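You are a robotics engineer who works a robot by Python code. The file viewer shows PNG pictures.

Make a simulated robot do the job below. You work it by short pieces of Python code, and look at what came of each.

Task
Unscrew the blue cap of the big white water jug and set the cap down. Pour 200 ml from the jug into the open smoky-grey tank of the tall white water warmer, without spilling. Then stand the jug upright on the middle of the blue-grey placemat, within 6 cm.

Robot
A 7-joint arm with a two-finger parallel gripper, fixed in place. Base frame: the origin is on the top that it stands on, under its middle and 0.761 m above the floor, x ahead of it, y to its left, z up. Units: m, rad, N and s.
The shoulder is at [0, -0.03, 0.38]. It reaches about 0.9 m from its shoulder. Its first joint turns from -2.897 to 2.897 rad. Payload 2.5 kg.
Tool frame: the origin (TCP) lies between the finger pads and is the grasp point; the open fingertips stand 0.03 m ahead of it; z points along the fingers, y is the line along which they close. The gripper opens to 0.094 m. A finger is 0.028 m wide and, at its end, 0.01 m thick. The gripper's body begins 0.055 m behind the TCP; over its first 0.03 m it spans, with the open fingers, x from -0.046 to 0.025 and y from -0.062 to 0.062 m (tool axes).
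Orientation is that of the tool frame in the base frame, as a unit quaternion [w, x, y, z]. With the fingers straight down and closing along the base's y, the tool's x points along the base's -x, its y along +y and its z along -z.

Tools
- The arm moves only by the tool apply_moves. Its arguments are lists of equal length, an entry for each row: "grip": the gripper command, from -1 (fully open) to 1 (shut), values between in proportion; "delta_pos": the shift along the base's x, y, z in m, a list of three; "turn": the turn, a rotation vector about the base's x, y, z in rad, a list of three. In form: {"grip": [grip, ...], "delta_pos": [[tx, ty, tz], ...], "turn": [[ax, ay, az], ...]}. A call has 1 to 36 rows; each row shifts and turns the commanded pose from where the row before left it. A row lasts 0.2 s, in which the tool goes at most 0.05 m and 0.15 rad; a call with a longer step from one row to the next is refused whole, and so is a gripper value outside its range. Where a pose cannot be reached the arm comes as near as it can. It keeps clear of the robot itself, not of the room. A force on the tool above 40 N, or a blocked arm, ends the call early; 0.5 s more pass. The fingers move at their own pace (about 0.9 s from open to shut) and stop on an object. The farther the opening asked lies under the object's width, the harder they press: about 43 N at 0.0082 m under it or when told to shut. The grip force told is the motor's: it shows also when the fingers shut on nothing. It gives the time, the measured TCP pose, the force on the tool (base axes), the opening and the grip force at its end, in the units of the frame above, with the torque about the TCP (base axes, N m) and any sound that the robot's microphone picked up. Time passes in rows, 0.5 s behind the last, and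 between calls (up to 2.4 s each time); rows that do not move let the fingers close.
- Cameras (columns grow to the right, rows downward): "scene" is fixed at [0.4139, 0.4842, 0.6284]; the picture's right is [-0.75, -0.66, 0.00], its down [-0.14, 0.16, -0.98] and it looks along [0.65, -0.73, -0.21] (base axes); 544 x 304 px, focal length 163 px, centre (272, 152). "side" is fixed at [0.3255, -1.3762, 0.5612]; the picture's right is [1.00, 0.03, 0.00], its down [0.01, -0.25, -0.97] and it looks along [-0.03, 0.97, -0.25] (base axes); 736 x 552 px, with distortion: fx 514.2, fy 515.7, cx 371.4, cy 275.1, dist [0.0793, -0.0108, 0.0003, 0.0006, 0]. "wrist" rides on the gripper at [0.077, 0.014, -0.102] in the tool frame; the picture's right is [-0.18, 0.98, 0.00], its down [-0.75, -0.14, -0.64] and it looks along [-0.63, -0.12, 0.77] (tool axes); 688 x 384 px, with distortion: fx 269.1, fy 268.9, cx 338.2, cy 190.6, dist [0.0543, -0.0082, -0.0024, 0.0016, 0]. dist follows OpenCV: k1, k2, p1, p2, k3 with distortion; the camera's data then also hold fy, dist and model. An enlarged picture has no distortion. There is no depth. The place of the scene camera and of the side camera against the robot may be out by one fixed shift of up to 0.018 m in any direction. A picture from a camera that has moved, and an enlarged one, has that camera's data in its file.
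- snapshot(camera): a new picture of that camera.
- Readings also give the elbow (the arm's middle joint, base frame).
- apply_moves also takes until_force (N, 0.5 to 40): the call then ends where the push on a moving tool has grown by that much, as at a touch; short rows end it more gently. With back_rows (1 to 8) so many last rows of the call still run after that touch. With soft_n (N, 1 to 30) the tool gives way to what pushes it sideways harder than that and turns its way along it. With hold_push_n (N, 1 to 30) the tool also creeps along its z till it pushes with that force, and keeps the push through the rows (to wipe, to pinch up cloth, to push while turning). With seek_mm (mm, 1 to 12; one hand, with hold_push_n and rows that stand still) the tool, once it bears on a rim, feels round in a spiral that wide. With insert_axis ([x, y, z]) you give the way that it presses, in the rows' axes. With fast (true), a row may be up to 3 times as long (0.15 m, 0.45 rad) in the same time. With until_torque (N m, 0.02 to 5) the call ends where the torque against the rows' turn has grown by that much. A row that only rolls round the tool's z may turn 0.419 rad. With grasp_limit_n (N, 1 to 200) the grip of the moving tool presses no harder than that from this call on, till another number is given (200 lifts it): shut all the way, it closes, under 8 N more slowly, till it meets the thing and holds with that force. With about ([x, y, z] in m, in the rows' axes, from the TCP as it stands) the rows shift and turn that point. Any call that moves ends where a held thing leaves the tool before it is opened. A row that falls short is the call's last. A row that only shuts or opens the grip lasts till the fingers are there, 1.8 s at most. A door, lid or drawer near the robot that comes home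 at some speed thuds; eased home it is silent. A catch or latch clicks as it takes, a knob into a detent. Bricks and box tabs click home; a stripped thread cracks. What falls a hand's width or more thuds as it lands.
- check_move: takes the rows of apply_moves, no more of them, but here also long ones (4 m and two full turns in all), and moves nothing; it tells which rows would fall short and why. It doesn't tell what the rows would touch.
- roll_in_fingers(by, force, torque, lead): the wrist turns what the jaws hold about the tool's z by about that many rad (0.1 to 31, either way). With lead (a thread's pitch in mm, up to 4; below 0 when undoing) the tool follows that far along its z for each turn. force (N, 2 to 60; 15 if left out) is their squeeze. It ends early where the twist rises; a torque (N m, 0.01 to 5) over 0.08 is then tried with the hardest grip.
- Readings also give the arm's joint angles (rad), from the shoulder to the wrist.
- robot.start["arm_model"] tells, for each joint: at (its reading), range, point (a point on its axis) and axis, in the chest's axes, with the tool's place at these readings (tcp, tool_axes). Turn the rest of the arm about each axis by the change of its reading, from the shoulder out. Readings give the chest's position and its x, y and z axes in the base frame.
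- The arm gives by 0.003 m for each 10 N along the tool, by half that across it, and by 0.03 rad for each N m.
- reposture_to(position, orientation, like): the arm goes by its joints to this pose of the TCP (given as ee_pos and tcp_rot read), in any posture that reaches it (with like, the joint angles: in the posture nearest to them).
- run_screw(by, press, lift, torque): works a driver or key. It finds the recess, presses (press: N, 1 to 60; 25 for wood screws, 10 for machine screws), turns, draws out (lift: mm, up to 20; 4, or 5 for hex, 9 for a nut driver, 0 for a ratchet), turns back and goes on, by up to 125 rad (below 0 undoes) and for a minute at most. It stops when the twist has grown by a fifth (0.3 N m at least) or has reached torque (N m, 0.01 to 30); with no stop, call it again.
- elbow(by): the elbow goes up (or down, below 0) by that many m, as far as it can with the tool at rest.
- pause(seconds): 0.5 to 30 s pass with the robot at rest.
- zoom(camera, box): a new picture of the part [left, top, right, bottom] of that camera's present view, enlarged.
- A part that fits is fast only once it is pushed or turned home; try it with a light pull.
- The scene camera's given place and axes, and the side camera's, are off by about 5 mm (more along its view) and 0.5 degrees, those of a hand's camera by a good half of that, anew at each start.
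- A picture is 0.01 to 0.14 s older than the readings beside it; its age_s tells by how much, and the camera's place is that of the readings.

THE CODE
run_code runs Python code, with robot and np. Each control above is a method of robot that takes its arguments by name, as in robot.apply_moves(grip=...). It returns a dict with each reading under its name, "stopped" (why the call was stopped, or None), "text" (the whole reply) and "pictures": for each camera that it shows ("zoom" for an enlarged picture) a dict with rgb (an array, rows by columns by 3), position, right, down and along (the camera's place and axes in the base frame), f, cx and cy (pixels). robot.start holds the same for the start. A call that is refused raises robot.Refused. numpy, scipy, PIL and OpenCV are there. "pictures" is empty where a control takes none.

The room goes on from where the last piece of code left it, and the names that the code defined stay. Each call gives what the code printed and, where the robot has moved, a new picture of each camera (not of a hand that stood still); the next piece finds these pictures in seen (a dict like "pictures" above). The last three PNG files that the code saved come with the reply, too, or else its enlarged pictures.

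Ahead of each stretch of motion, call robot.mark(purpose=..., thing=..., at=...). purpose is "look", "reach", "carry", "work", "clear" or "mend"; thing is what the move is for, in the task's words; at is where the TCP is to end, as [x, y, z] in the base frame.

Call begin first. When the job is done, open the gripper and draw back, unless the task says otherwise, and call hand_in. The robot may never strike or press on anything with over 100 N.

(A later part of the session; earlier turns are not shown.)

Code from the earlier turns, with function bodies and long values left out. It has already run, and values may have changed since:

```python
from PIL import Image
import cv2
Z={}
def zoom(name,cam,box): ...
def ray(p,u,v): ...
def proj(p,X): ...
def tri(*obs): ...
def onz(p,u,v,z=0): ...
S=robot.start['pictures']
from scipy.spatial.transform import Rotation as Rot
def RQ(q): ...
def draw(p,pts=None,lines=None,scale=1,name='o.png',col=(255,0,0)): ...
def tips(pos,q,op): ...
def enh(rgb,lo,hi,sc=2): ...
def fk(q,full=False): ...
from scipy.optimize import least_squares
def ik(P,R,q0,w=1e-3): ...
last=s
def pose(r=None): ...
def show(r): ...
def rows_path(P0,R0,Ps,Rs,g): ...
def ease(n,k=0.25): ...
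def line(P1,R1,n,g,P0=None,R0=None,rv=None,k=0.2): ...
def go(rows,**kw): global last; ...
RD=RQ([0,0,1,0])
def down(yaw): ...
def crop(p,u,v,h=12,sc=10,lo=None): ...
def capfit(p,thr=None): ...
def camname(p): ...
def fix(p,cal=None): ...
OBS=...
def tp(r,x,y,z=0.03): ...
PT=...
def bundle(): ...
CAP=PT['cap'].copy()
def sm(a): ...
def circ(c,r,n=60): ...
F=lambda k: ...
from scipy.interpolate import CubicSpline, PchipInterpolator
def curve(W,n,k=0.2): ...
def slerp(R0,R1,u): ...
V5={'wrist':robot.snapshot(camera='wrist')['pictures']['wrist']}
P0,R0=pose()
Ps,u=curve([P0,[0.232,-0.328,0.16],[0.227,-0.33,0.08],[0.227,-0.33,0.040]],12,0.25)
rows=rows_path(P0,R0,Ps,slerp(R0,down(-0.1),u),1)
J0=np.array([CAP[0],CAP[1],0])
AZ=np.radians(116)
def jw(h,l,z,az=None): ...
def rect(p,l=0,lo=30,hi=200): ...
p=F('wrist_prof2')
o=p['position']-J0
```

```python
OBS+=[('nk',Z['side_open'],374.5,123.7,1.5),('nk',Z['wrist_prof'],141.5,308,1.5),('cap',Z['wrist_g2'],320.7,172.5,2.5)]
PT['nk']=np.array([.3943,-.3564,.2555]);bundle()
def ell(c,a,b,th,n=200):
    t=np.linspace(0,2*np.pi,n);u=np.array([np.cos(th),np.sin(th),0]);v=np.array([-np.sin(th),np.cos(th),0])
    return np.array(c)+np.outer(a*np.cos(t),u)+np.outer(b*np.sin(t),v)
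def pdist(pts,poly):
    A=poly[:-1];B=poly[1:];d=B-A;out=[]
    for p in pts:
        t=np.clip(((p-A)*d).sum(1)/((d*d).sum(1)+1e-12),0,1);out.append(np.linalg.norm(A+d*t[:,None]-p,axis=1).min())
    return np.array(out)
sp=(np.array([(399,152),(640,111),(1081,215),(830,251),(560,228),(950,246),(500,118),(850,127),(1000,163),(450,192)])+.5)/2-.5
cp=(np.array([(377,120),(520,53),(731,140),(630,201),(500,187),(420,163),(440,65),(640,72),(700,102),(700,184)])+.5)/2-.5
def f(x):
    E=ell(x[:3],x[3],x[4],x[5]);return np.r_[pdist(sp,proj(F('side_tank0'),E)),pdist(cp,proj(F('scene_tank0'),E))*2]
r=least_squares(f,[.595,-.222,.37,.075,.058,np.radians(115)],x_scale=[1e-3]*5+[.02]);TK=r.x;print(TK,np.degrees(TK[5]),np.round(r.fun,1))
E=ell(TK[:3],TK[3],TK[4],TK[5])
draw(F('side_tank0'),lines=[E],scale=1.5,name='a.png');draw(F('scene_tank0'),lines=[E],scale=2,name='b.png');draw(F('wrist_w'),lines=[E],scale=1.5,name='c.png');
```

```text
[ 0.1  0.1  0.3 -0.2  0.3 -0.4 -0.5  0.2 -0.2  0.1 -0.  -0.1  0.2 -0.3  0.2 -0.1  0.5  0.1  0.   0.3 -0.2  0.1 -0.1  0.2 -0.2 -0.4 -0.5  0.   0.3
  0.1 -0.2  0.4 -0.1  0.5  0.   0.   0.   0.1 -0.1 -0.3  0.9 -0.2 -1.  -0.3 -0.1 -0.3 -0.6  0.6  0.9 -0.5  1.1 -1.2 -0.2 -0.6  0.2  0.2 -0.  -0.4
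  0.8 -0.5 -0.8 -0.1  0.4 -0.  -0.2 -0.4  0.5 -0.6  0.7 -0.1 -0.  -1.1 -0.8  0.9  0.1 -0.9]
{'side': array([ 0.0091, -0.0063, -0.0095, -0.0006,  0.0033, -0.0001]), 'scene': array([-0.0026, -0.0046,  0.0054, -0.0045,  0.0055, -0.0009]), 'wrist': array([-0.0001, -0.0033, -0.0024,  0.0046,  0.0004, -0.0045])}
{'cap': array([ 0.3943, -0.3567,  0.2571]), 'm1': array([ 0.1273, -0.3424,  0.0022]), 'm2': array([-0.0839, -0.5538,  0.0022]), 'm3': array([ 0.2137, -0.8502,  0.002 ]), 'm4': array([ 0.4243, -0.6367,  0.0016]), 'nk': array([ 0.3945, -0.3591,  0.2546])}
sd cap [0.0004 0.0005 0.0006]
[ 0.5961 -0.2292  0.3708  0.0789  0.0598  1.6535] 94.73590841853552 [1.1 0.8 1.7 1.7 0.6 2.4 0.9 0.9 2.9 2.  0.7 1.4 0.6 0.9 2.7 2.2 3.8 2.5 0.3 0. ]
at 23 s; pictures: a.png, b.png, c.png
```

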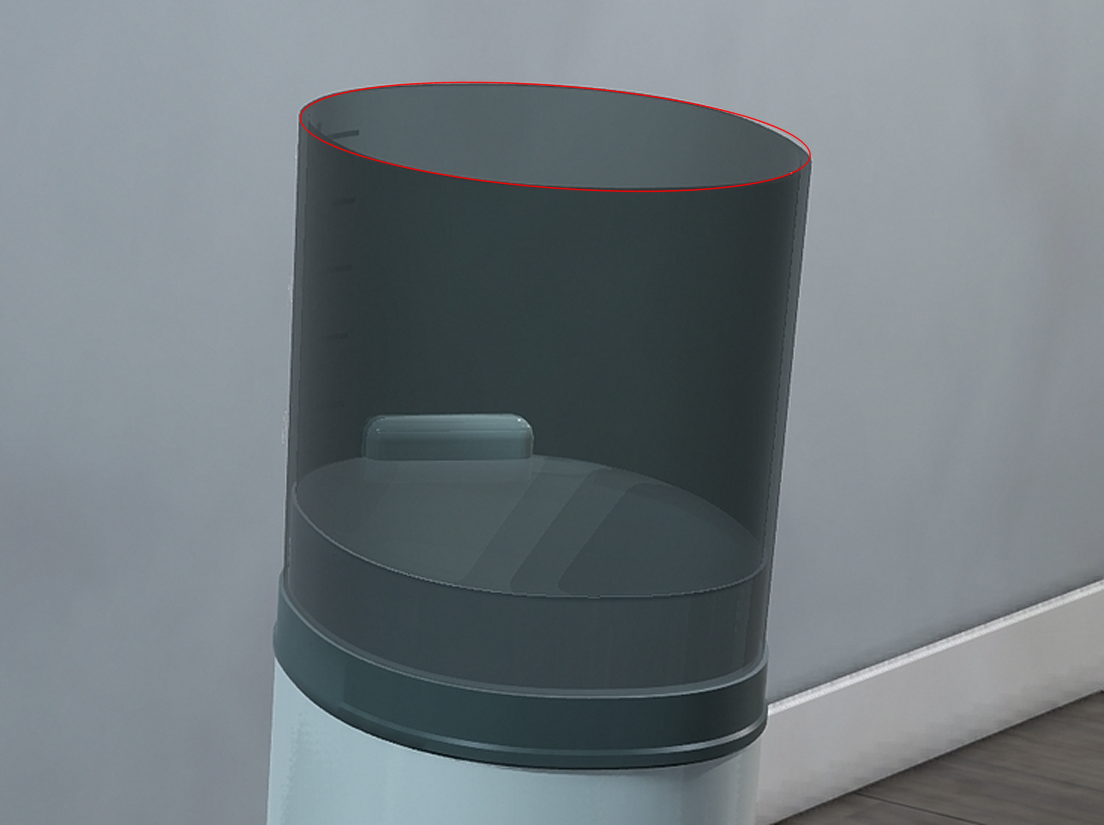

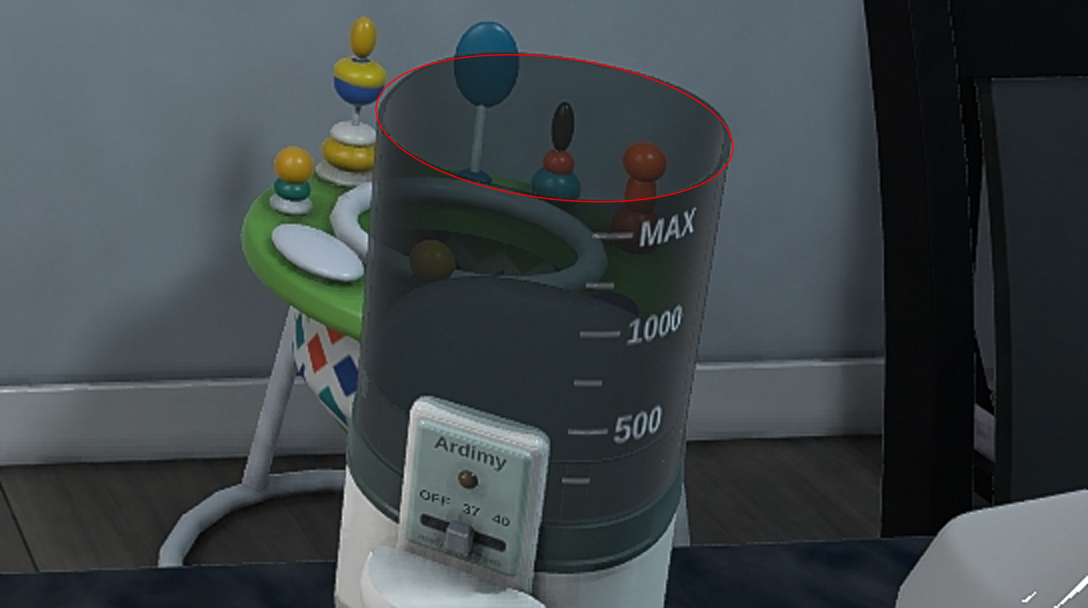

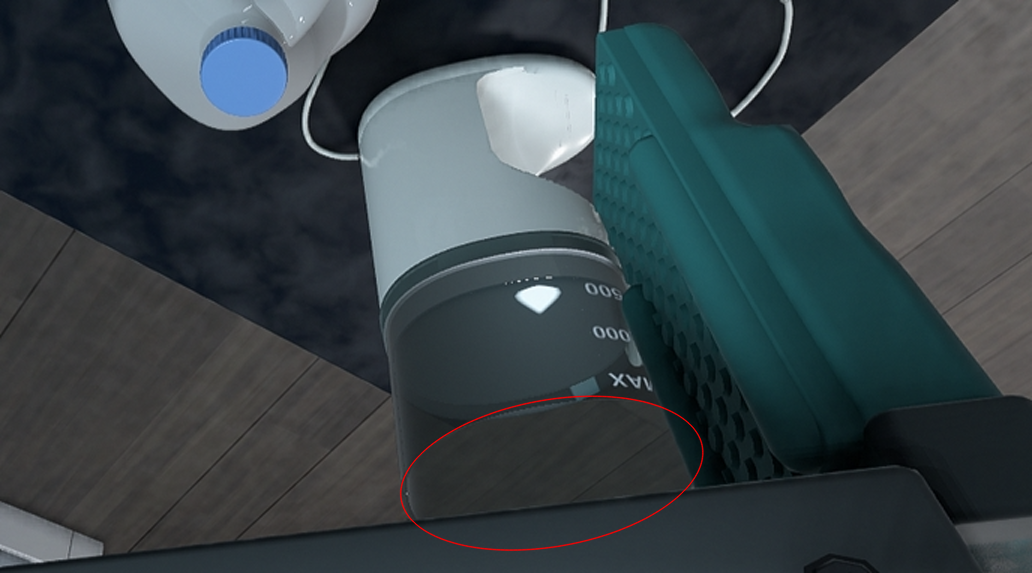

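```python
J0=np.array([.3944,-.3578,0])
SEC=np.array([ # z,hmin,hmax,w,exp
[0.0,-.066,.066,.056,4],[.01,-.072,.072,.062,4],[.09,-.072,.072,.062,4],[.105,-.076,.076,.066,4],[.122,-.072,.046,.060,4],
[.15,-.070,.036,.057,3.6],[.178,-.064,.027,.050,3.2],[.222,-.023,.021,.022,2],[.235,-.0185,.0185,.0185,2],[.255,-.0185,.0185,.0185,2]])
def secpts(s_,n=72):
    z,a,b,w,e=s_;t=np.linspace(0,2*np.pi,n);c,si=np.cos(t),np.sin(t)
    return np.stack([(a+b)/2+(b-a)/2*np.sign(c)*np.abs(c)**(2/e),w*np.sign(si)*np.abs(si)**(2/e),z+0*t],1)
HC=np.array([(.0615,.112),(.063,.13),(.063,.145),(.060,.165),(.052,.185),(.038,.200),(.022,.208)])
def jlines():
    L=[jw(*secpts(s_).T) for s_ in SEC]
    for l in(-.015,.015): L.append(jw(HC[:,0],HC[:,0]*0+l,HC[:,1]))
    return L
def jshow():
    a=draw(F('side_jug0'),lines=jlines(),scale=2,name='a.png')
    b=draw(F('wrist_prof2'),lines=jlines(),scale=2.5,name='b.png');Image.fromarray(b[:,200:1300]).save('b.png')
    c=draw(F('scene_jug'),lines=jlines(),scale=2.5,name='c.png');d=draw(F('wrist_jug'),lines=jlines(),scale=2,name='c.png')
    Image.fromarray(np.hstack([c[:760,380:940],d[:760,400:960]])).save('c.png')
jshow()
```

```text
at 23 s; pictures: a.png, b.png, c.png
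```

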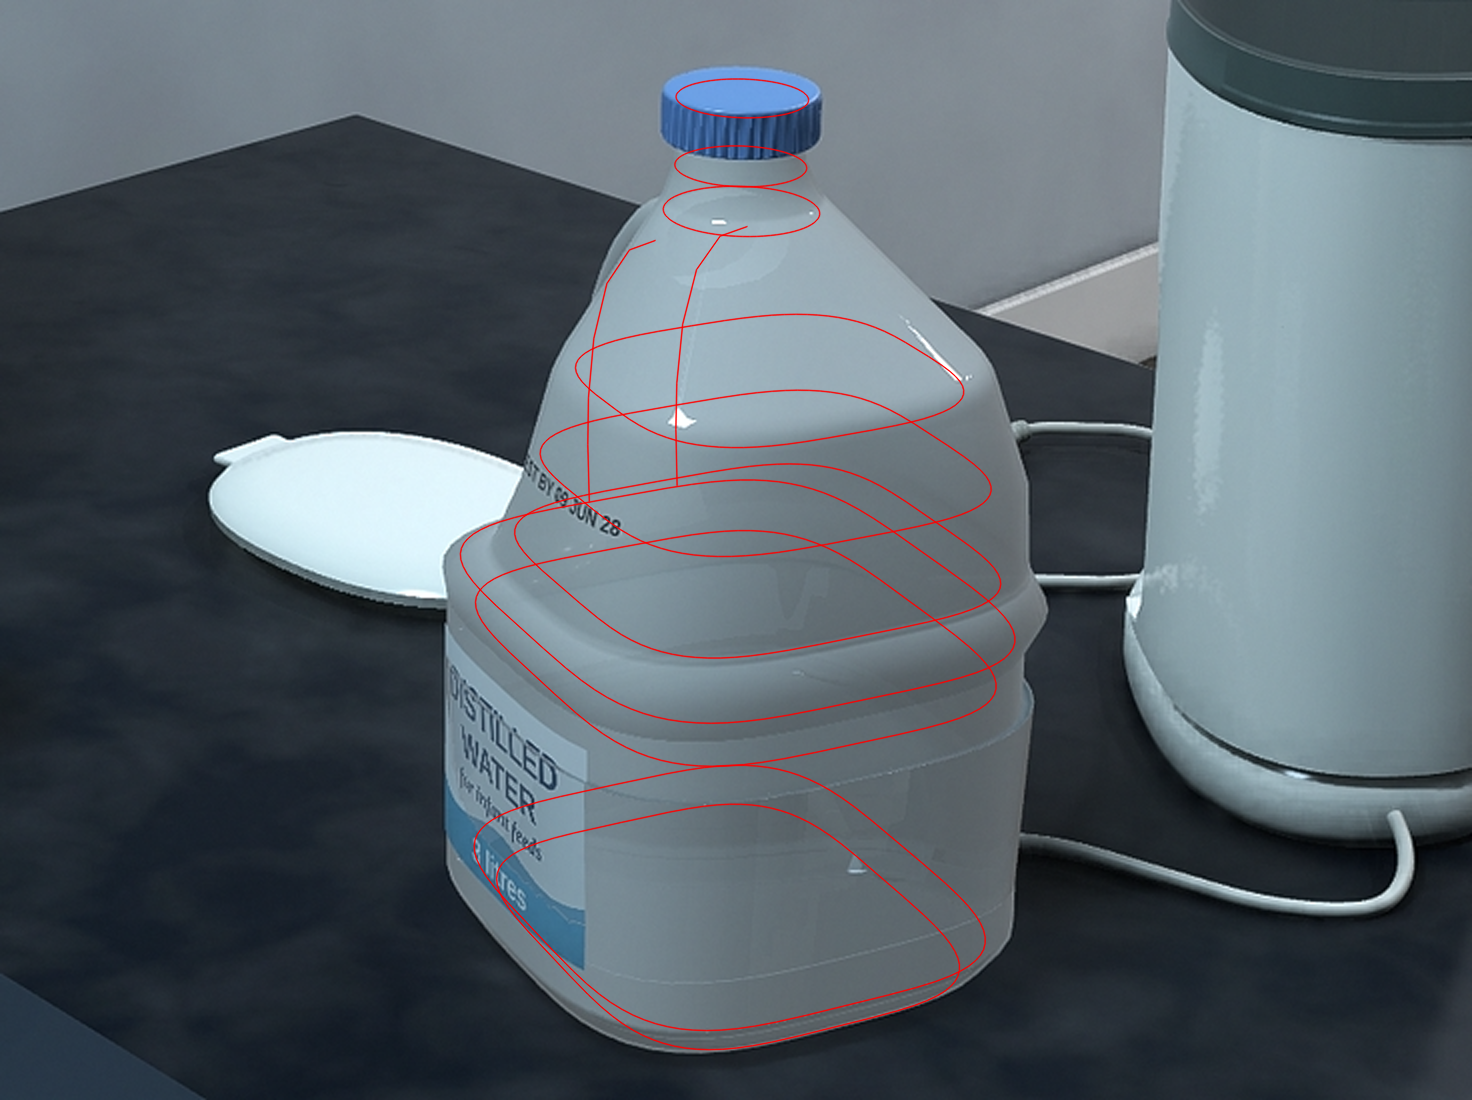

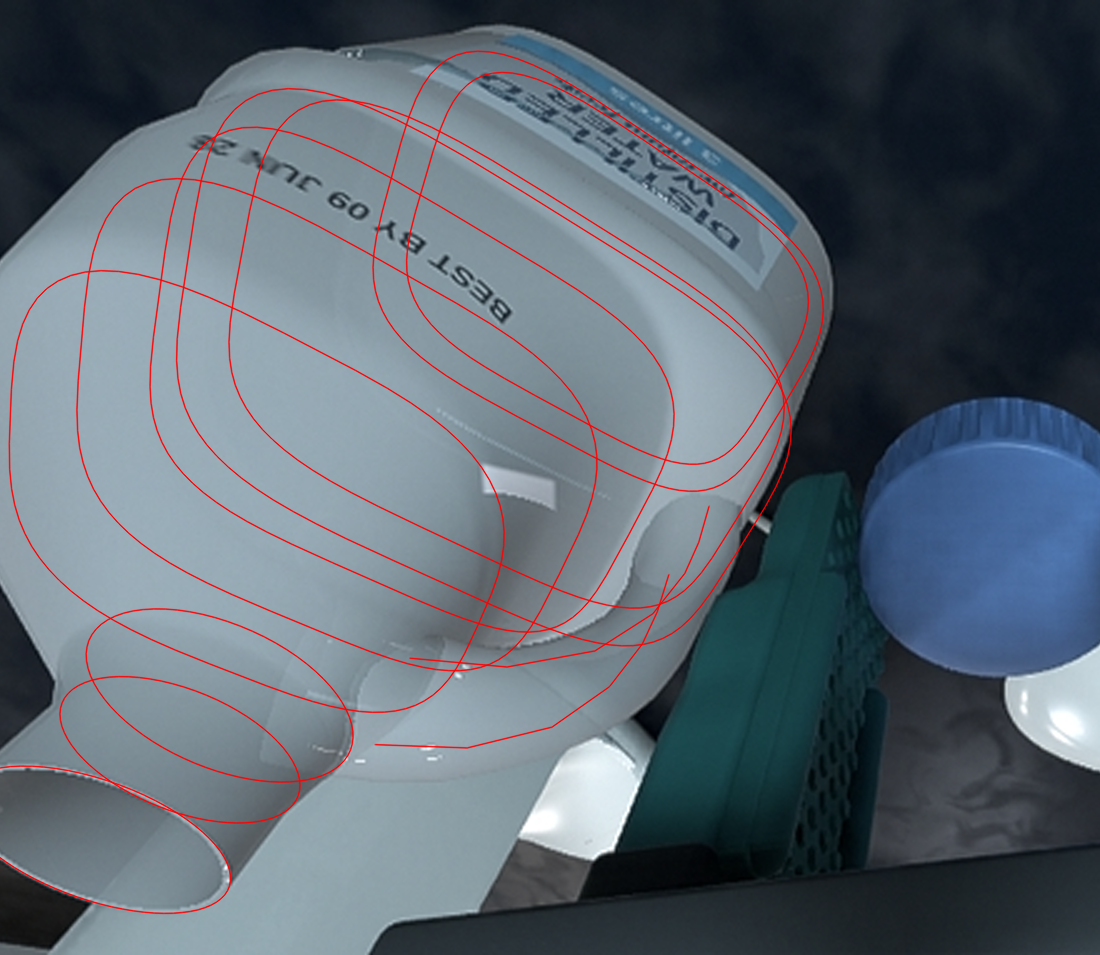

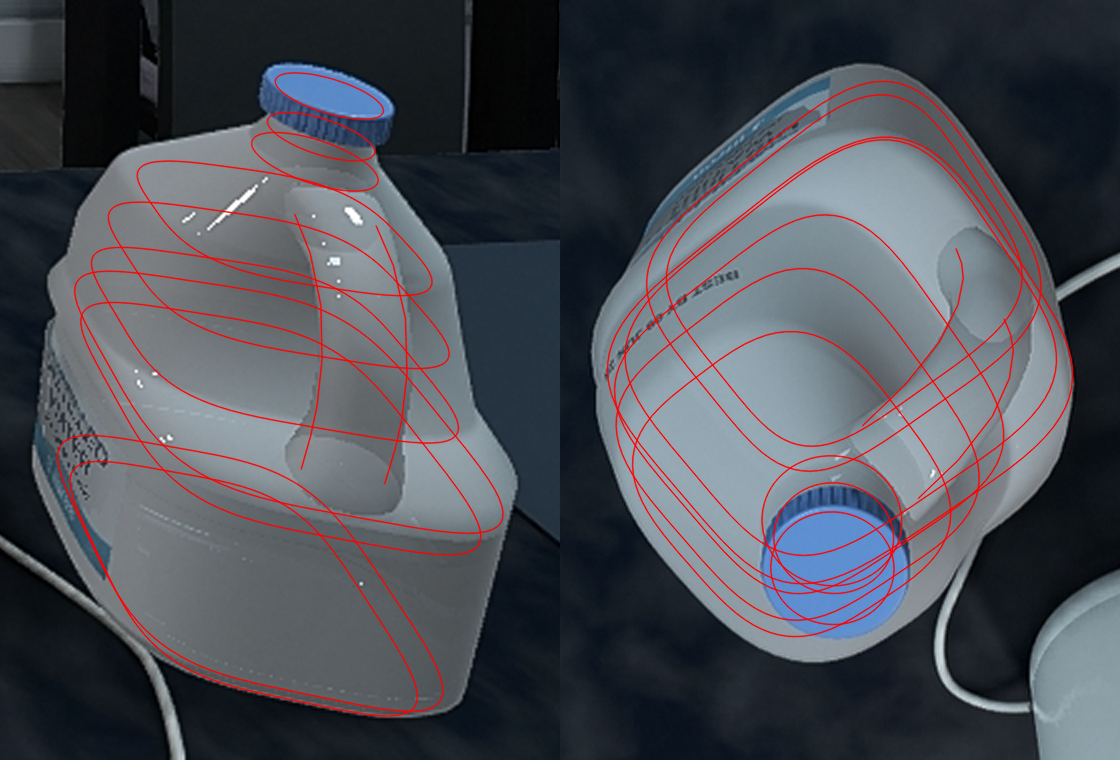

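```python
SEC=np.array([
[0.0,-.066,.066,.066,4],[.01,-.072,.072,.072,4],[.092,-.072,.072,.072,4],[.108,-.076,.073,.075,4],[.122,-.074,.046,.069,4],
[.15,-.075,.035,.066,3.6],[.18,-.069,.024,.058,3.2],[.224,-.026,.021,.024,2],[.237,-.0185,.0185,.0185,2],[.255,-.0185,.0185,.0185,2]])
jshow()
g=.002
hh,ll,zz=np.meshgrid(np.arange(-.08,.08,g)+g/2,np.arange(-.08,.08,g)+g/2,np.arange(0,.255,g)+g/2,indexing='ij')
a,b,w,e=[np.interp(zz,SEC[:,0],SEC[:,i]) for i in(1,2,3,4)]
ins=np.abs((hh-(a+b)/2)/((b-a)/2-.001))**e+np.abs(ll/(w-.001))**e<1
VX=np.stack([hh[ins],ll[ins],zz[ins]],1)+np.random.default_rng(0).uniform(-g/2,g/2,(ins.sum(),3));dV=g**3*1e6
print('total',len(VX)*dV)
for z in(.07,.072,.075): print(z,(VX[:,2]<z).sum()*dV)
print('water line',tri((F('side_jug0'),352,401),(F('side_jug0'),352,401.5))[0] if False else '')
draw(F('side_jug0'),lines=[jw(*secpts([z,-.072,.072,.072,4]).T) for z in(.07,.08)],scale=2,name='a.png')
LIP=np.array([-.0175,0,.255])
def held(th,head=0):
    up=np.array([np.sin(th),0,np.cos(th)]);m=VX@up<LIP@up+head;return m.sum()*dV,VX[m].mean(0)
for d in range(64,92,2):
    v,c=held(np.radians(d));th=np.radians(d)
    print(d,round(v),np.round(c,3),'lever',round(-(c[0]-.061)*np.cos(th)+(c[2]-.16)*np.sin(th),3),'ml per mm',round(held(th,.002)[0]-v)/2)
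```

```text
total 3211.4880000000003
0.07 1279.488
0.072 1316.416
0.075 1371.528
water line 
64 3112 [-0.007 -0.     0.089] lever -0.034 ml per mm 11.0
66 3045 [-0.008  0.     0.089] lever -0.037 ml per mm 17.5
68 2951 [-0.01   0.     0.088] lever -0.04 ml per mm 21.5
70 2833 [-0.012 -0.     0.087] lever -0.043 ml per mm 25.0
72 2689 [-0.015 -0.     0.088] lever -0.045 ml per mm 28.0
74 2534 [-0.018 -0.     0.088] lever -0.047 ml per mm 29.0
76 2376 [-0.021 -0.     0.089] lever -0.049 ml per mm 29.5
78 2219 [-0.024 -0.     0.089] lever -0.051 ml per mm 29.0
80 2064 [-0.027 -0.     0.09 ] lever -0.053 ml per mm 29.0
82 1910 [-0.03  -0.     0.091] lever -0.056 ml per mm 29.0
84 1758 [-0.033 -0.     0.092] lever -0.058 ml per mm 29.0
86 1606 [-0.036 -0.     0.093] lever -0.06 ml per mm 29.0
88 1456 [-0.039  0.     0.095] lever -0.061 ml per mm 28.5
90 1306 [-0.042  0.     0.097] lever -0.063 ml per mm 28.5
at 23 s; pictures: b.png, c.png, a.png
```

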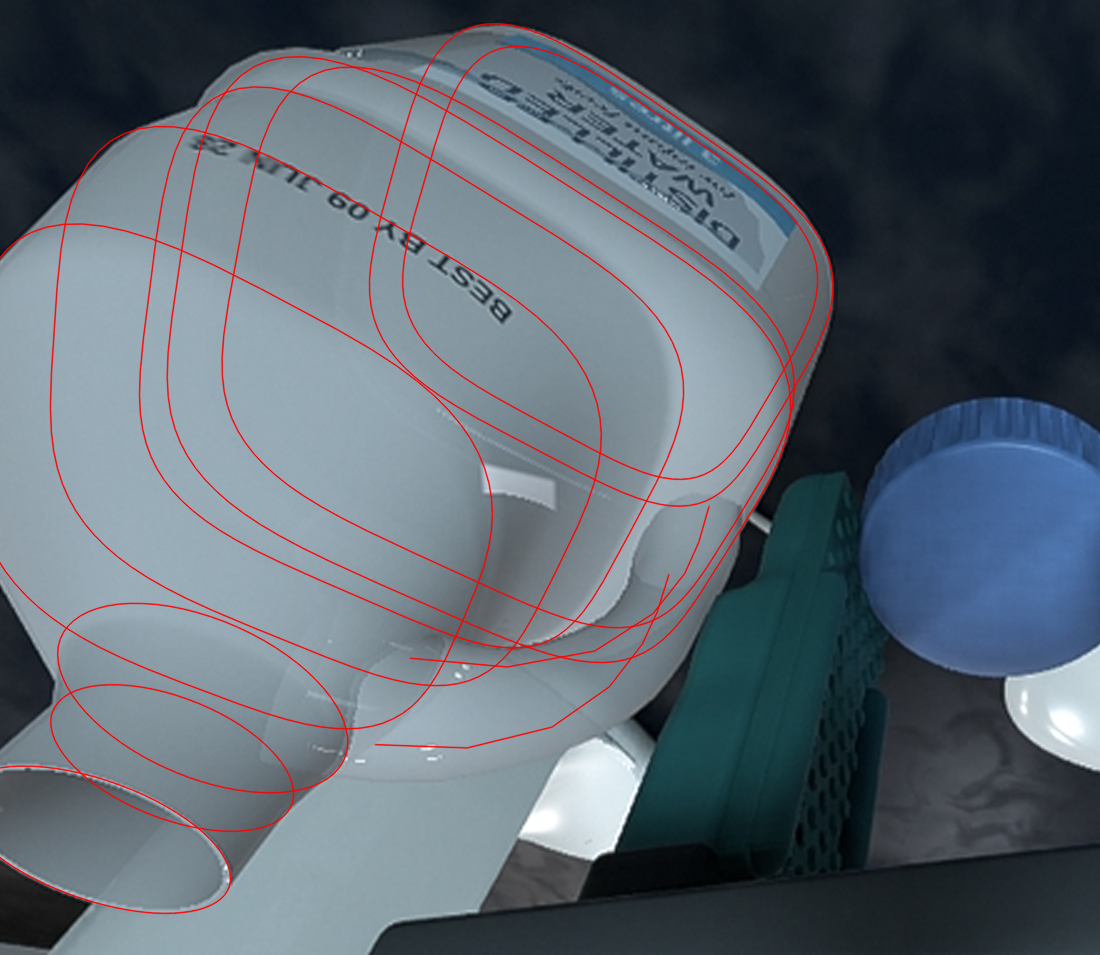

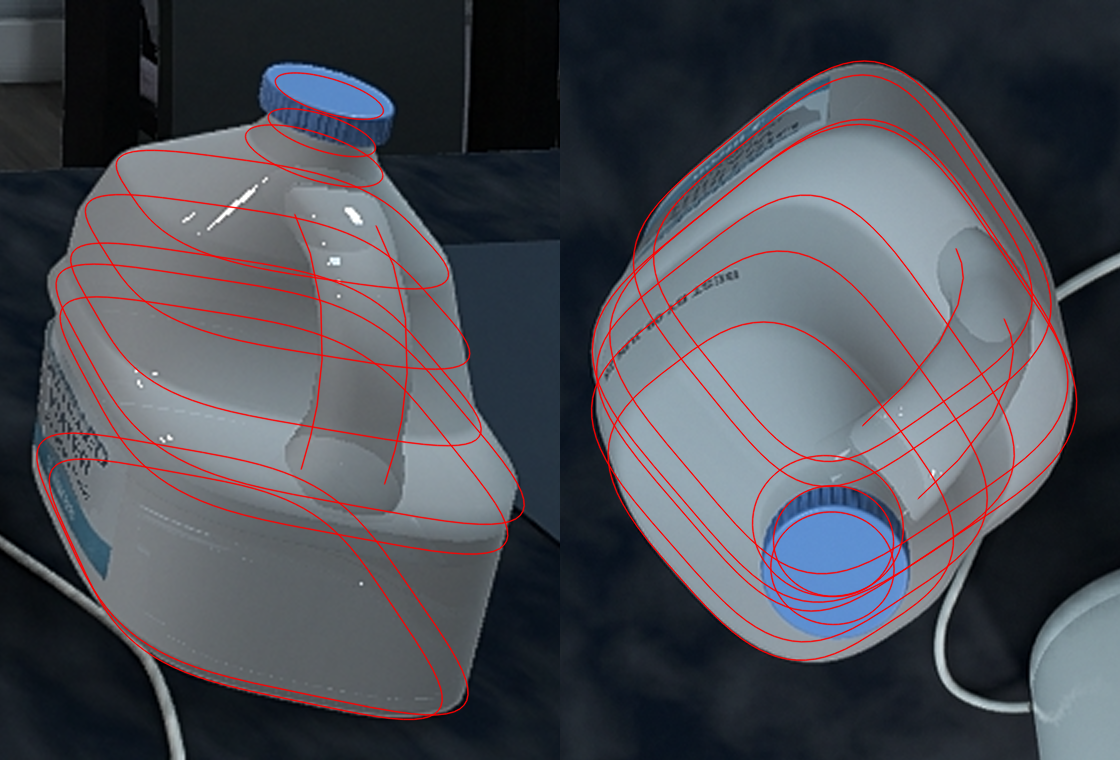

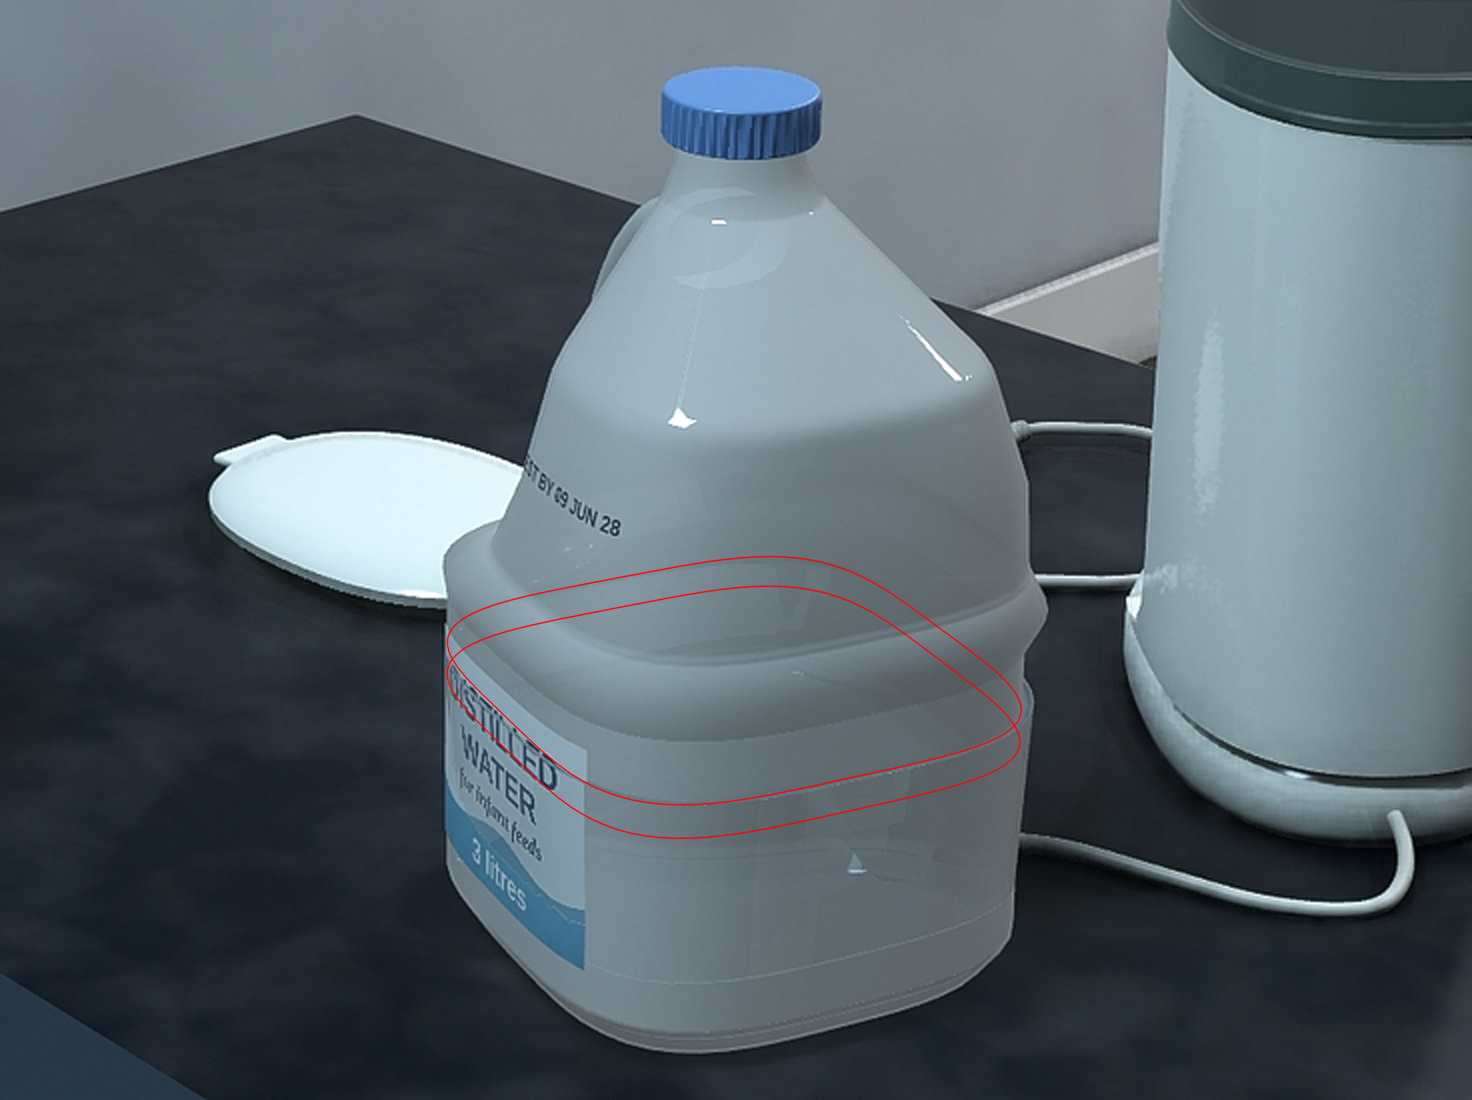

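```python
def ori(az,p): return Rot.from_rotvec([0,0,az])*Rot.from_rotvec([0,-(np.pi/2-p),0])*RD
def jrot(az,th): # jug frame (h,l,z) -> world ; az = pour direction, th = tilt
    return Rot.from_rotvec([0,0,az])*Rot.from_rotvec([0,th,0])*Rot.from_rotvec([0,0,np.pi])
q0=np.array(last['joint angles'])
TC=np.array([.596,-.229,.371])
for ph in(10,20,28):
    p=np.radians(ph);G=np.array([.065,0,.153])
    Rg=ori(AZ-np.pi,p);Pg=jw(*G)
    qa=np.array([.3,.7,0,2.1,0,1.3,0]);
    for back in(0.07,0):
        q,e=ik(Pg-Rg.apply([0,0,back]),Rg,qa);print(ph,back,q.round(2),round(e,4))
    for azp in(-64,-40,-18):
        az=np.radians(azp);th=np.radians(93);RJ=jrot(az,th)
        lip=TC+np.array([-.015*np.cos(az),-.015*np.sin(az),.04]);P=lip+RJ.apply(G-LIP)
        q,e=ik(P,ori(az,p+th),np.array([.3,.6,0,.8,0,1.6,0]));print('   pour',azp,P.round(3),q.round(2),round(e,4))
```

```text
10 0.07 [-0.68  1.39 -0.7   2.45  1.03 -0.86  0.82] 0.0
10 0 [-0.4   1.35 -0.67  2.31  0.9  -0.99  0.73] 0.0
   pour -64 [ 0.547 -0.128  0.499] [ 0.21  0.7  -0.08  0.8   0.22  1.79  0.88] 0.0
   pour -40 [ 0.51  -0.157  0.499] [ 0.26  0.62 -0.05  0.93  0.12  1.8   0.42] 0.0
   pour -18 [ 0.489 -0.194  0.499] [ 0.32  0.6  -0.01  0.97  0.    1.8  -0.01] 0.0
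20 0.07 [-0.48  1.11 -0.62  2.51  0.84 -0.92  0.68] 0.0
20 0 [-0.23  1.14 -0.57  2.35  0.74 -0.98  0.6 ] 0.0
   pour -64 [ 0.547 -0.128  0.499] [ 0.28  0.81 -0.    0.63  0.32  1.97  0.92] 0.0
   pour -40 [ 0.51  -0.157  0.499] [0.41 0.76 0.28 0.74 0.01 2.01 0.53] 0.0024
   pour -18 [ 0.489 -0.194  0.499] [ 0.32  0.71 -0.01  0.81 -0.    2.01 -0.01] 0.0065
28 0.07 [-0.33  0.92 -0.55  2.53  0.74 -0.87  0.53] 0.0
28 0 [-0.12  1.01 -0.5   2.36  0.64 -0.9   0.5 ] 0.0
   pour -64 [ 0.547 -0.128  0.499] [0.49 0.9  0.62 0.59 0.01 2.01 1.11] 0.0069
   pour -40 [ 0.51  -0.157  0.499] [0.5  0.76 0.43 0.83 0.   2.01 0.59] 0.0259
   pour -18 [ 0.489 -0.194  0.499] [ 0.32  0.7  -0.01  0.9  -0.    2.01 -0.01] 0.0345
at 23 s; pictures: none, as the robot has not moved
```

```python
from scipy.spatial import cKDTree
zs=np.arange(0,.2551,.003)
JS=np.vstack([secpts([z]+[np.interp(z,SEC[:,0],SEC[:,i]) for i in(1,2,3,4)],120) for z in zs])
WS=np.vstack([ell([TK[0],TK[1],z],TK[3]+.002,TK[4]+.001,TK[5],150) for z in np.arange(TK[2],.0,-.004)]+
   [np.array([[TK[0]+x,TK[1]+y,z] for x in np.arange(-.05,.031,.005) for y in np.arange(.07,.125,.005) for z in np.arange(.0,.295,.005)])])
WT=cKDTree(WS)
def clear(lip,az,th): return WT.query(lip+jrot(az,th).apply(JS-LIP))[0].min()
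def rimdist(az):
    a=az+np.pi-TK[5];return 1/np.sqrt((np.cos(a)/TK[3])**2+(np.sin(a)/TK[4])**2)
G=np.array([.065,0,.153])
for azp in(-90,-75,-64,-50,-35,-18):
    az=np.radians(azp);d=np.array([np.cos(az),np.sin(az),0]);back=rimdist(az)-.043
    lip=TC-d*back+[0,0,.042]
    out=[]
    for ph in(10,15,20):
        q=np.array([.3,.6,0,.8,0,1.6,0])
        for t in range(85,120):
            P=lip+jrot(az,np.radians(t)).apply(G-LIP);q,e=ik(P,ori(az,np.radians(ph+t)),q)
            if e>5e-4: break
        out.append(t-1)
    print(azp,round(back,3),'max tilt',out,'clear',[round(clear(lip,az,np.radians(t)),3) for t in(75,80,84,88,92)])
```

```text
-90 0.036 max tilt [100, 99, 99] clear [np.float64(0.001), np.float64(0.004), np.float64(0.008), np.float64(0.012), np.float64(0.017)]
-75 0.035 max tilt [103, 101, 99] clear [np.float64(0.001), np.float64(0.004), np.float64(0.008), np.float64(0.012), np.float64(0.017)]
-64 0.032 max tilt [102, 99, 97] clear [np.float64(0.001), np.float64(0.003), np.float64(0.008), np.float64(0.012), np.float64(0.016)]
-50 0.028 max tilt [100, 97, 94] clear [np.float64(0.0), np.float64(0.003), np.float64(0.007), np.float64(0.011), np.float64(0.016)]
-35 0.023 max tilt [99, 96, 92] clear [np.float64(0.001), np.float64(0.003), np.float64(0.007), np.float64(0.012), np.float64(0.016)]
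-18 0.019 max tilt [98, 95, 92] clear [np.float64(0.001), np.float64(0.004), np.float64(0.008), np.float64(0.012), np.float64(0.017)]
at 23 s; pictures: none, as the robot has not moved
```

```python
def box(x,y,z,g=.008): return np.array(np.meshgrid(*[np.linspace(a,b,max(2,int((b-a)/g)+1)) for a,b in(x,y,z)])).reshape(3,-1).T
def toolpts(op):
    return np.vstack([box((-.014,.014),(op/2,op/2+.014),(-.055,.03)),box((-.014,.014),(-op/2-.014,-op/2),(-.055,.03)),box((-.046,.025),(-.062,.062),(-.11,-.055)),
      box((.06,.1),(-.005,.035),(-.135,-.09)),box((-.045,.045),(-.045,.045),(-.26,-.11),.015)])
HS=np.vstack([np.stack([h+.011*np.cos(t),.015*np.sin(t),z+0*t],1) for z in np.arange(.112,.208,.003) for h in[np.interp(z,HC[:,1],HC[:,0])] for t in[np.linspace(0,6.28,30)]])
JT=cKDTree(jw(*np.vstack([JS,HS]).T))
CUP=cKDTree(np.vstack([circ([.112,-.257,z],.042) for z in np.arange(0,.095,.005)]))
AZ=np.radians(116.8);PH=np.radians(17)
Rg=ori(AZ-np.pi,PH);G=np.array([.065,0,.152]);Pg=jw(*G);zt=Rg.apply([0,0,1])
Ppre=Pg-.062*zt;print(Pg,Ppre)
P0,R0=pose()
Ps,u=curve([P0,P0+[0,0,.04],[.25,-.29,.14],[.30,-.25,.17],Ppre],16,.2)
Rs=slerp(R0,Rg,np.clip((u-.07)/.93,0,1))
rows=rows_path(P0,R0,Ps,Rs,-.2)
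q=np.array(last['joint angles'])
for P,R in zip(Ps,Rs):
    X=P+R.apply(toolpts(.056));q,e=ik(P,R,q)
    print(P.round(3),round(JT.query(X)[0].min(),3),round(CUP.query(X)[0].min(),3),round(X[:,2].min(),3),q.round(2),round(e,4))
print(np.linalg.norm(rows['turn'],axis=1).max(),robot.check_move(**rows)['text'])
```

```text
[ 0.3651 -0.2998  0.152 ] [ 0.3384 -0.2469  0.1701]
[ 0.227 -0.33   0.034] 0.037 0.033 0.004 [ 0.93  0.96  0.01  2.13 -0.18  0.05 -0.64] 0.0
[ 0.227 -0.33   0.043] 0.037 0.043 0.013 [ 0.94  0.93  0.02  2.14 -0.18  0.07 -0.64] 0.0
[ 0.227 -0.33   0.058] 0.041 0.051 0.026 [ 0.96  0.88  0.03  2.2  -0.16 -0.01 -0.62] 0.0
[ 0.227 -0.329  0.075] 0.053 0.057 0.04 [ 0.99  0.83  0.04  2.29 -0.14 -0.15 -0.6 ] 0.0
[ 0.23  -0.325  0.092] 0.06 0.062 0.055 [ 1.    0.78  0.06  2.37 -0.11 -0.3  -0.56] 0.0
[ 0.234 -0.316  0.108] 0.055 0.061 0.069 [ 1.    0.75  0.08  2.46 -0.07 -0.46 -0.52] 0.0
[ 0.24  -0.305  0.123] 0.049 0.062 0.084 [ 0.98  0.73  0.1   2.54 -0.01 -0.63 -0.48] 0.0
[ 0.247 -0.294  0.136] 0.046 0.064 0.096 [ 0.74  0.73 -0.09  2.57 -0.07 -0.74 -0.2 ] 0.0132
[ 0.255 -0.284  0.146] 0.047 0.064 0.107 [ 0.27  0.83 -0.49  2.57 -0.18 -0.87  0.26] 0.0291
[ 0.266 -0.272  0.156] 0.052 0.073 0.119 [-0.18  1.08 -0.83  2.57 -0.19 -0.95  0.77] 0.04
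[ 0.279 -0.26   0.165] 0.047 0.088 0.13 [-0.53  1.38 -1.02  2.57 -0.15 -0.93  1.26] 0.0421
[ 0.294 -0.252  0.169] 0.042 0.106 0.128 [-0.77  1.63 -1.1   2.57 -0.13 -0.84  1.66] 0.0338
[ 0.309 -0.249  0.17 ] 0.035 0.113 0.117 [-0.92  1.77 -1.11  2.57 -0.1  -0.74  1.89] 0.0166
[ 0.324 -0.247  0.17 ] 0.031 0.12 0.108 [-0.97  1.79 -1.09  2.56 -0.01 -0.65  1.93] 0.0
[ 0.334 -0.247  0.17 ] 0.03 0.126 0.103 [-1.    1.8  -1.09  2.51  0.03 -0.54  1.95] 0.0
[ 0.338 -0.247  0.17 ] 0.031 0.129 0.101 [-1.01  1.81 -1.09  2.49  0.05 -0.5   1.96] 0.0
0.12814009552528008 would fall short: row 8, 9, 10, 11, 12, 13 (row 8: joint 4 at its end (1 is at the shoulder); short by 0.013 m and 0.087 rad; another posture of the arm reaches the last pose)
at 23 s; pictures: scene, wrist, side
```

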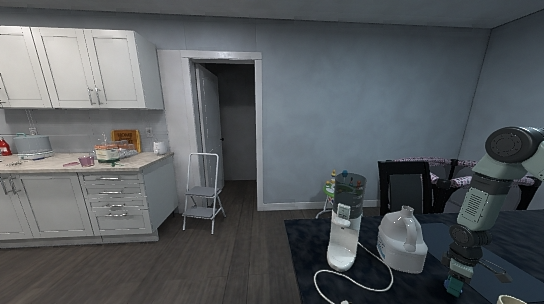

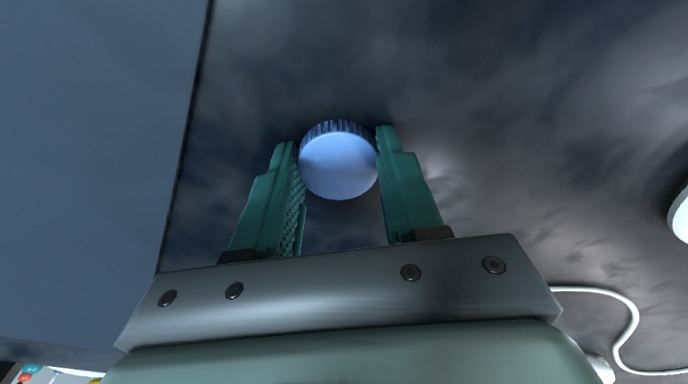

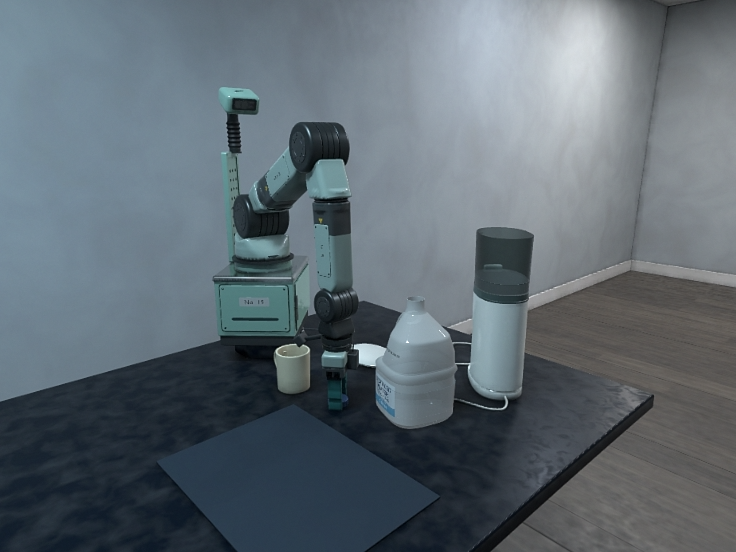

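```python
Ppre=Pg-.055*zt
P0,R0=pose()
n=18
Ps,u=curve([P0,P0+[0,0,.04],[.255,-.295,.135],[.305,-.255,.16],Ppre],n,.2)
t=np.arange(1,n+1)/n
W=np.array([P0,P0+[0,0,.04],[.255,-.295,.135],[.305,-.255,.16],Ppre]);d=np.r_[0,np.cumsum(np.linalg.norm(np.diff(W,axis=0),axis=1))];sp=PchipInterpolator(d/d[-1],W)
up=PchipInterpolator([0,.15,.45,.7,1],[0,.17,.66,.92,1])(t);Ps=sp(up)
ua=PchipInterpolator([0,.1,.2,.65,.85,1],[0,0,.08,.88,1,1])(t)
uq=PchipInterpolator([0,.2,.45,.9,1],[0,0,.18,.93,1])(t)
Rs=[ori(-.1+(AZ-np.pi+.1)*a,np.pi/2+(PH-np.pi/2)*b) for a,b in zip(ua,uq)]
rows=rows_path(P0,R0,Ps,Rs,-.2)
q=np.array(last['joint angles'])
for P,R in zip(Ps,Rs):
    X=P+R.apply(toolpts(.056));q,e=ik(P,R,q)
    print(P.round(3),round(JT.query(X)[0].min(),3),round(CUP.query(X)[0].min(),3),round(X[:,2].min(),3),q.round(2),round(e,4))
print(np.linalg.norm(rows['turn'],axis=1).round(3),robot.check_move(**rows)['text'])
```

```text
[ 0.227 -0.33   0.043] 0.037 0.043 0.013 [ 0.94  0.93  0.02  2.14 -0.18  0.07 -0.64] 0.0
[ 0.227 -0.33   0.057] 0.037 0.058 0.027 [ 0.94  0.89  0.02  2.16 -0.18  0.1  -0.64] 0.0
[ 0.227 -0.33   0.073] 0.041 0.069 0.043 [ 0.95  0.85  0.03  2.17 -0.16  0.13 -0.62] 0.0
[ 0.231 -0.325  0.091] 0.051 0.074 0.061 [ 0.93  0.79  0.03  2.19 -0.13  0.16 -0.58] 0.0
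[ 0.239 -0.314  0.111] 0.062 0.083 0.081 [ 0.92  0.73  0.04  2.23 -0.07  0.15 -0.53] 0.0
[ 0.249 -0.301  0.128] 0.056 0.092 0.097 [ 0.9   0.67  0.06  2.29 -0.    0.11 -0.46] 0.0
[ 0.26  -0.289  0.14 ] 0.049 0.095 0.108 [ 0.87  0.63  0.07  2.34  0.07  0.03 -0.38] 0.0
[ 0.272 -0.276  0.147] 0.046 0.1 0.115 [ 0.81  0.6   0.07  2.39  0.17 -0.07 -0.29] 0.0
[ 0.284 -0.265  0.153] 0.045 0.107 0.12 [ 0.73  0.58  0.06  2.44  0.28 -0.19 -0.21] 0.0
[ 0.297 -0.257  0.157] 0.043 0.119 0.124 [ 0.65  0.58  0.06  2.49  0.39 -0.36 -0.14] 0.0
[ 0.309 -0.255  0.161] 0.034 0.129 0.128 [ 0.57  0.61  0.07  2.52  0.49 -0.55 -0.08] 0.0
[ 0.319 -0.254  0.164] 0.028 0.131 0.132 [ 0.5   0.66  0.07  2.54  0.57 -0.76 -0.02] 0.0
[ 0.325 -0.253  0.165] 0.024 0.13 0.135 [ 0.43  0.73  0.08  2.55  0.64 -0.97  0.05] 0.0
[ 0.33  -0.253  0.166] 0.023 0.129 0.135 [ 0.36  0.8   0.07  2.54  0.72 -1.15  0.11] 0.0
[ 0.335 -0.253  0.167] 0.022 0.129 0.121 [ 0.3   0.87  0.07  2.52  0.79 -1.29  0.16] 0.0
[ 0.338 -0.253  0.168] 0.023 0.129 0.11 [ 0.27  0.93  0.06  2.5   0.82 -1.4   0.19] 0.0
[ 0.341 -0.253  0.168] 0.024 0.129 0.104 [ 0.25  0.97  0.05  2.49  0.84 -1.46  0.22] 0.0
[ 0.341 -0.253  0.168] 0.025 0.129 0.099 [ 0.23  1.    0.04  2.47  0.86 -1.51  0.24] 0.0
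[0.007 0.002 0.043 0.061 0.088 0.118 0.136 0.141 0.144 0.153 0.156 0.152 0.15  0.139 0.118 0.089 0.059 0.043] every row is in reach
at 23 s; pictures: scene, wrist, side
```

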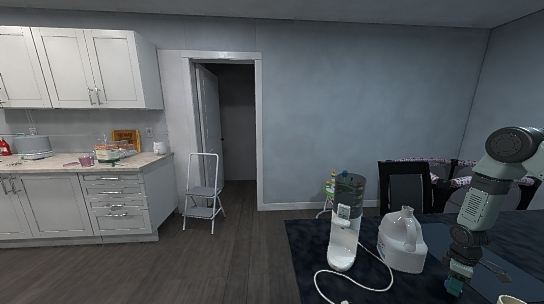

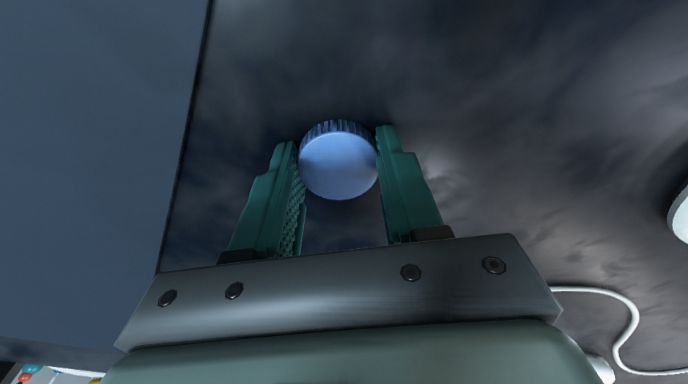

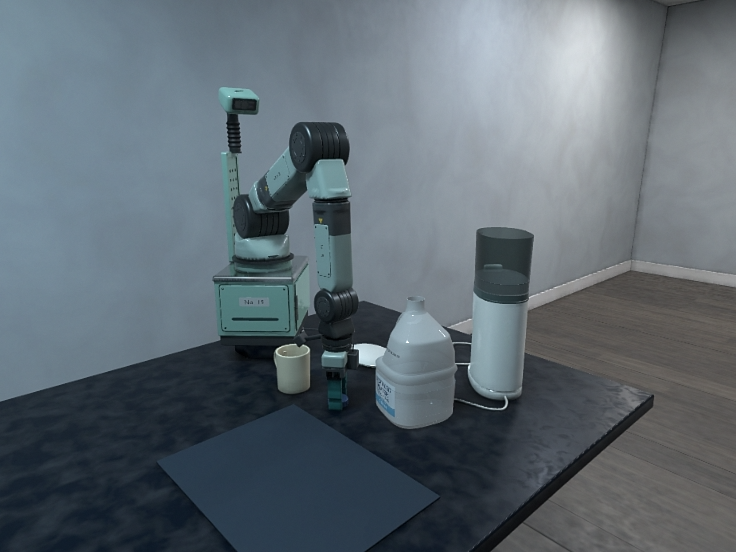

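```python
n=20;t=np.arange(1,n+1)/n
up=PchipInterpolator([0,.15,.45,.7,1],[0,.17,.66,.92,1])(t);Ps=sp(up)
ua=PchipInterpolator([0,.1,.2,.65,.85,1],[0,0,.08,.88,1,1])(t)
uq=PchipInterpolator([0,.2,.45,.9,1],[0,0,.18,.93,1])(t)
Rs=[ori(-.1+(AZ-np.pi+.1)*a,np.pi/2+(PH-np.pi/2)*b) for a,b in zip(ua,uq)]
robot.mark(purpose='clear',thing='blue cap of the water jug',at=[0.227,-0.33,0.07])
r=go(dict(grip=[-.25],delta_pos=[[0,0,0]],turn=[[0,0,0]]))
P0,R0=pose()
rows=rows_path(P0,R0,Ps,Rs,-.25)
print(np.linalg.norm(rows['turn'],axis=1).max())
robot.mark(purpose='reach',thing='handle of the water jug',at=[float(a) for a in Pg])
r=go(rows)
P6=last
p=zoom('wrist_h','wrist',[170,40,510,280])
draw(F('wrist_h'),lines=jlines()[3:],scale=2,name='a.png')
Image.fromarray(enh(p['rgb'],30,220,2)).save('b.png')
p=zoom('scene_h2','scene',[370,195,480,275]);Image.fromarray(enh(p['rgb'],10,200,2)).save('c.png')
```

```text
{'stopped': None, 'clock': 23.4, 'ee_pos': [0.2272, -0.3297, 0.0296], 'tcp_rot': [0.001, 0.052, 0.999, -0.001], 'contact_force': [0.1, 0.3, 0.5], 'mean force': [-0.12, -0.3, 0.27], 'moment': [0.0, -0.01, 0.03], 'opening': 0.0588, 'grip_force': 0.0, 'joint angles': [0.934, 0.969, 0.01, 2.126, -0.183, 0.047, -0.641], 'elbow': [0.191, -0.2878, 0.557], "joints allow a turn about the tool's z of": [5.061, -3.491]}
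0.14042129709877835
{'stopped': None, 'clock': 27.8, 'ee_pos': [0.341, -0.253, 0.1694], 'tcp_rot': [0.505, 0.42, 0.687, -0.311], 'contact_force': [0.0, 0.7, -1.2], 'moment': [-0.04, 0.0, 0.03], 'opening': 0.0588, 'grip_force': 0.1, 'joint angles': [0.215, 0.997, 0.024, 2.477, 0.859, -1.501, 0.241], 'elbow': [0.3198, -0.0992, 0.5481], "joints allow a turn about the tool's z of": [3.316, -5.236]}
wrist_h {'position': array([ 0.3003, -0.1392,  0.1248]), 'right': array([0.9011, 0.3984, 0.1714]), 'down': array([-0.3001,  0.2873,  0.9096]), 'along': array([ 0.3131, -0.8711,  0.3784]), 'f': np.float64(434.1), 'cx': np.float64(341.9), 'cy': np.float64(238.3), 'age_s': np.float64(0.034)} (382, 688, 3)
scene_h2 {'position': array([0.4139, 0.4842, 0.6284]), 'right': array([-0.7506, -0.6608,  0.    ]), 'down': array([-0.1413,  0.1605, -0.9769]), 'along': array([ 0.6455, -0.7332, -0.2139]), 'f': np.float64(619.4), 'cx': np.float64(-309.4), 'cy': np.float64(-163.4), 'age_s': np.float64(0.03)} (304, 544, 3)
at 28 s; pictures: scene, wrist, side, a.png, b.png, c.png
```

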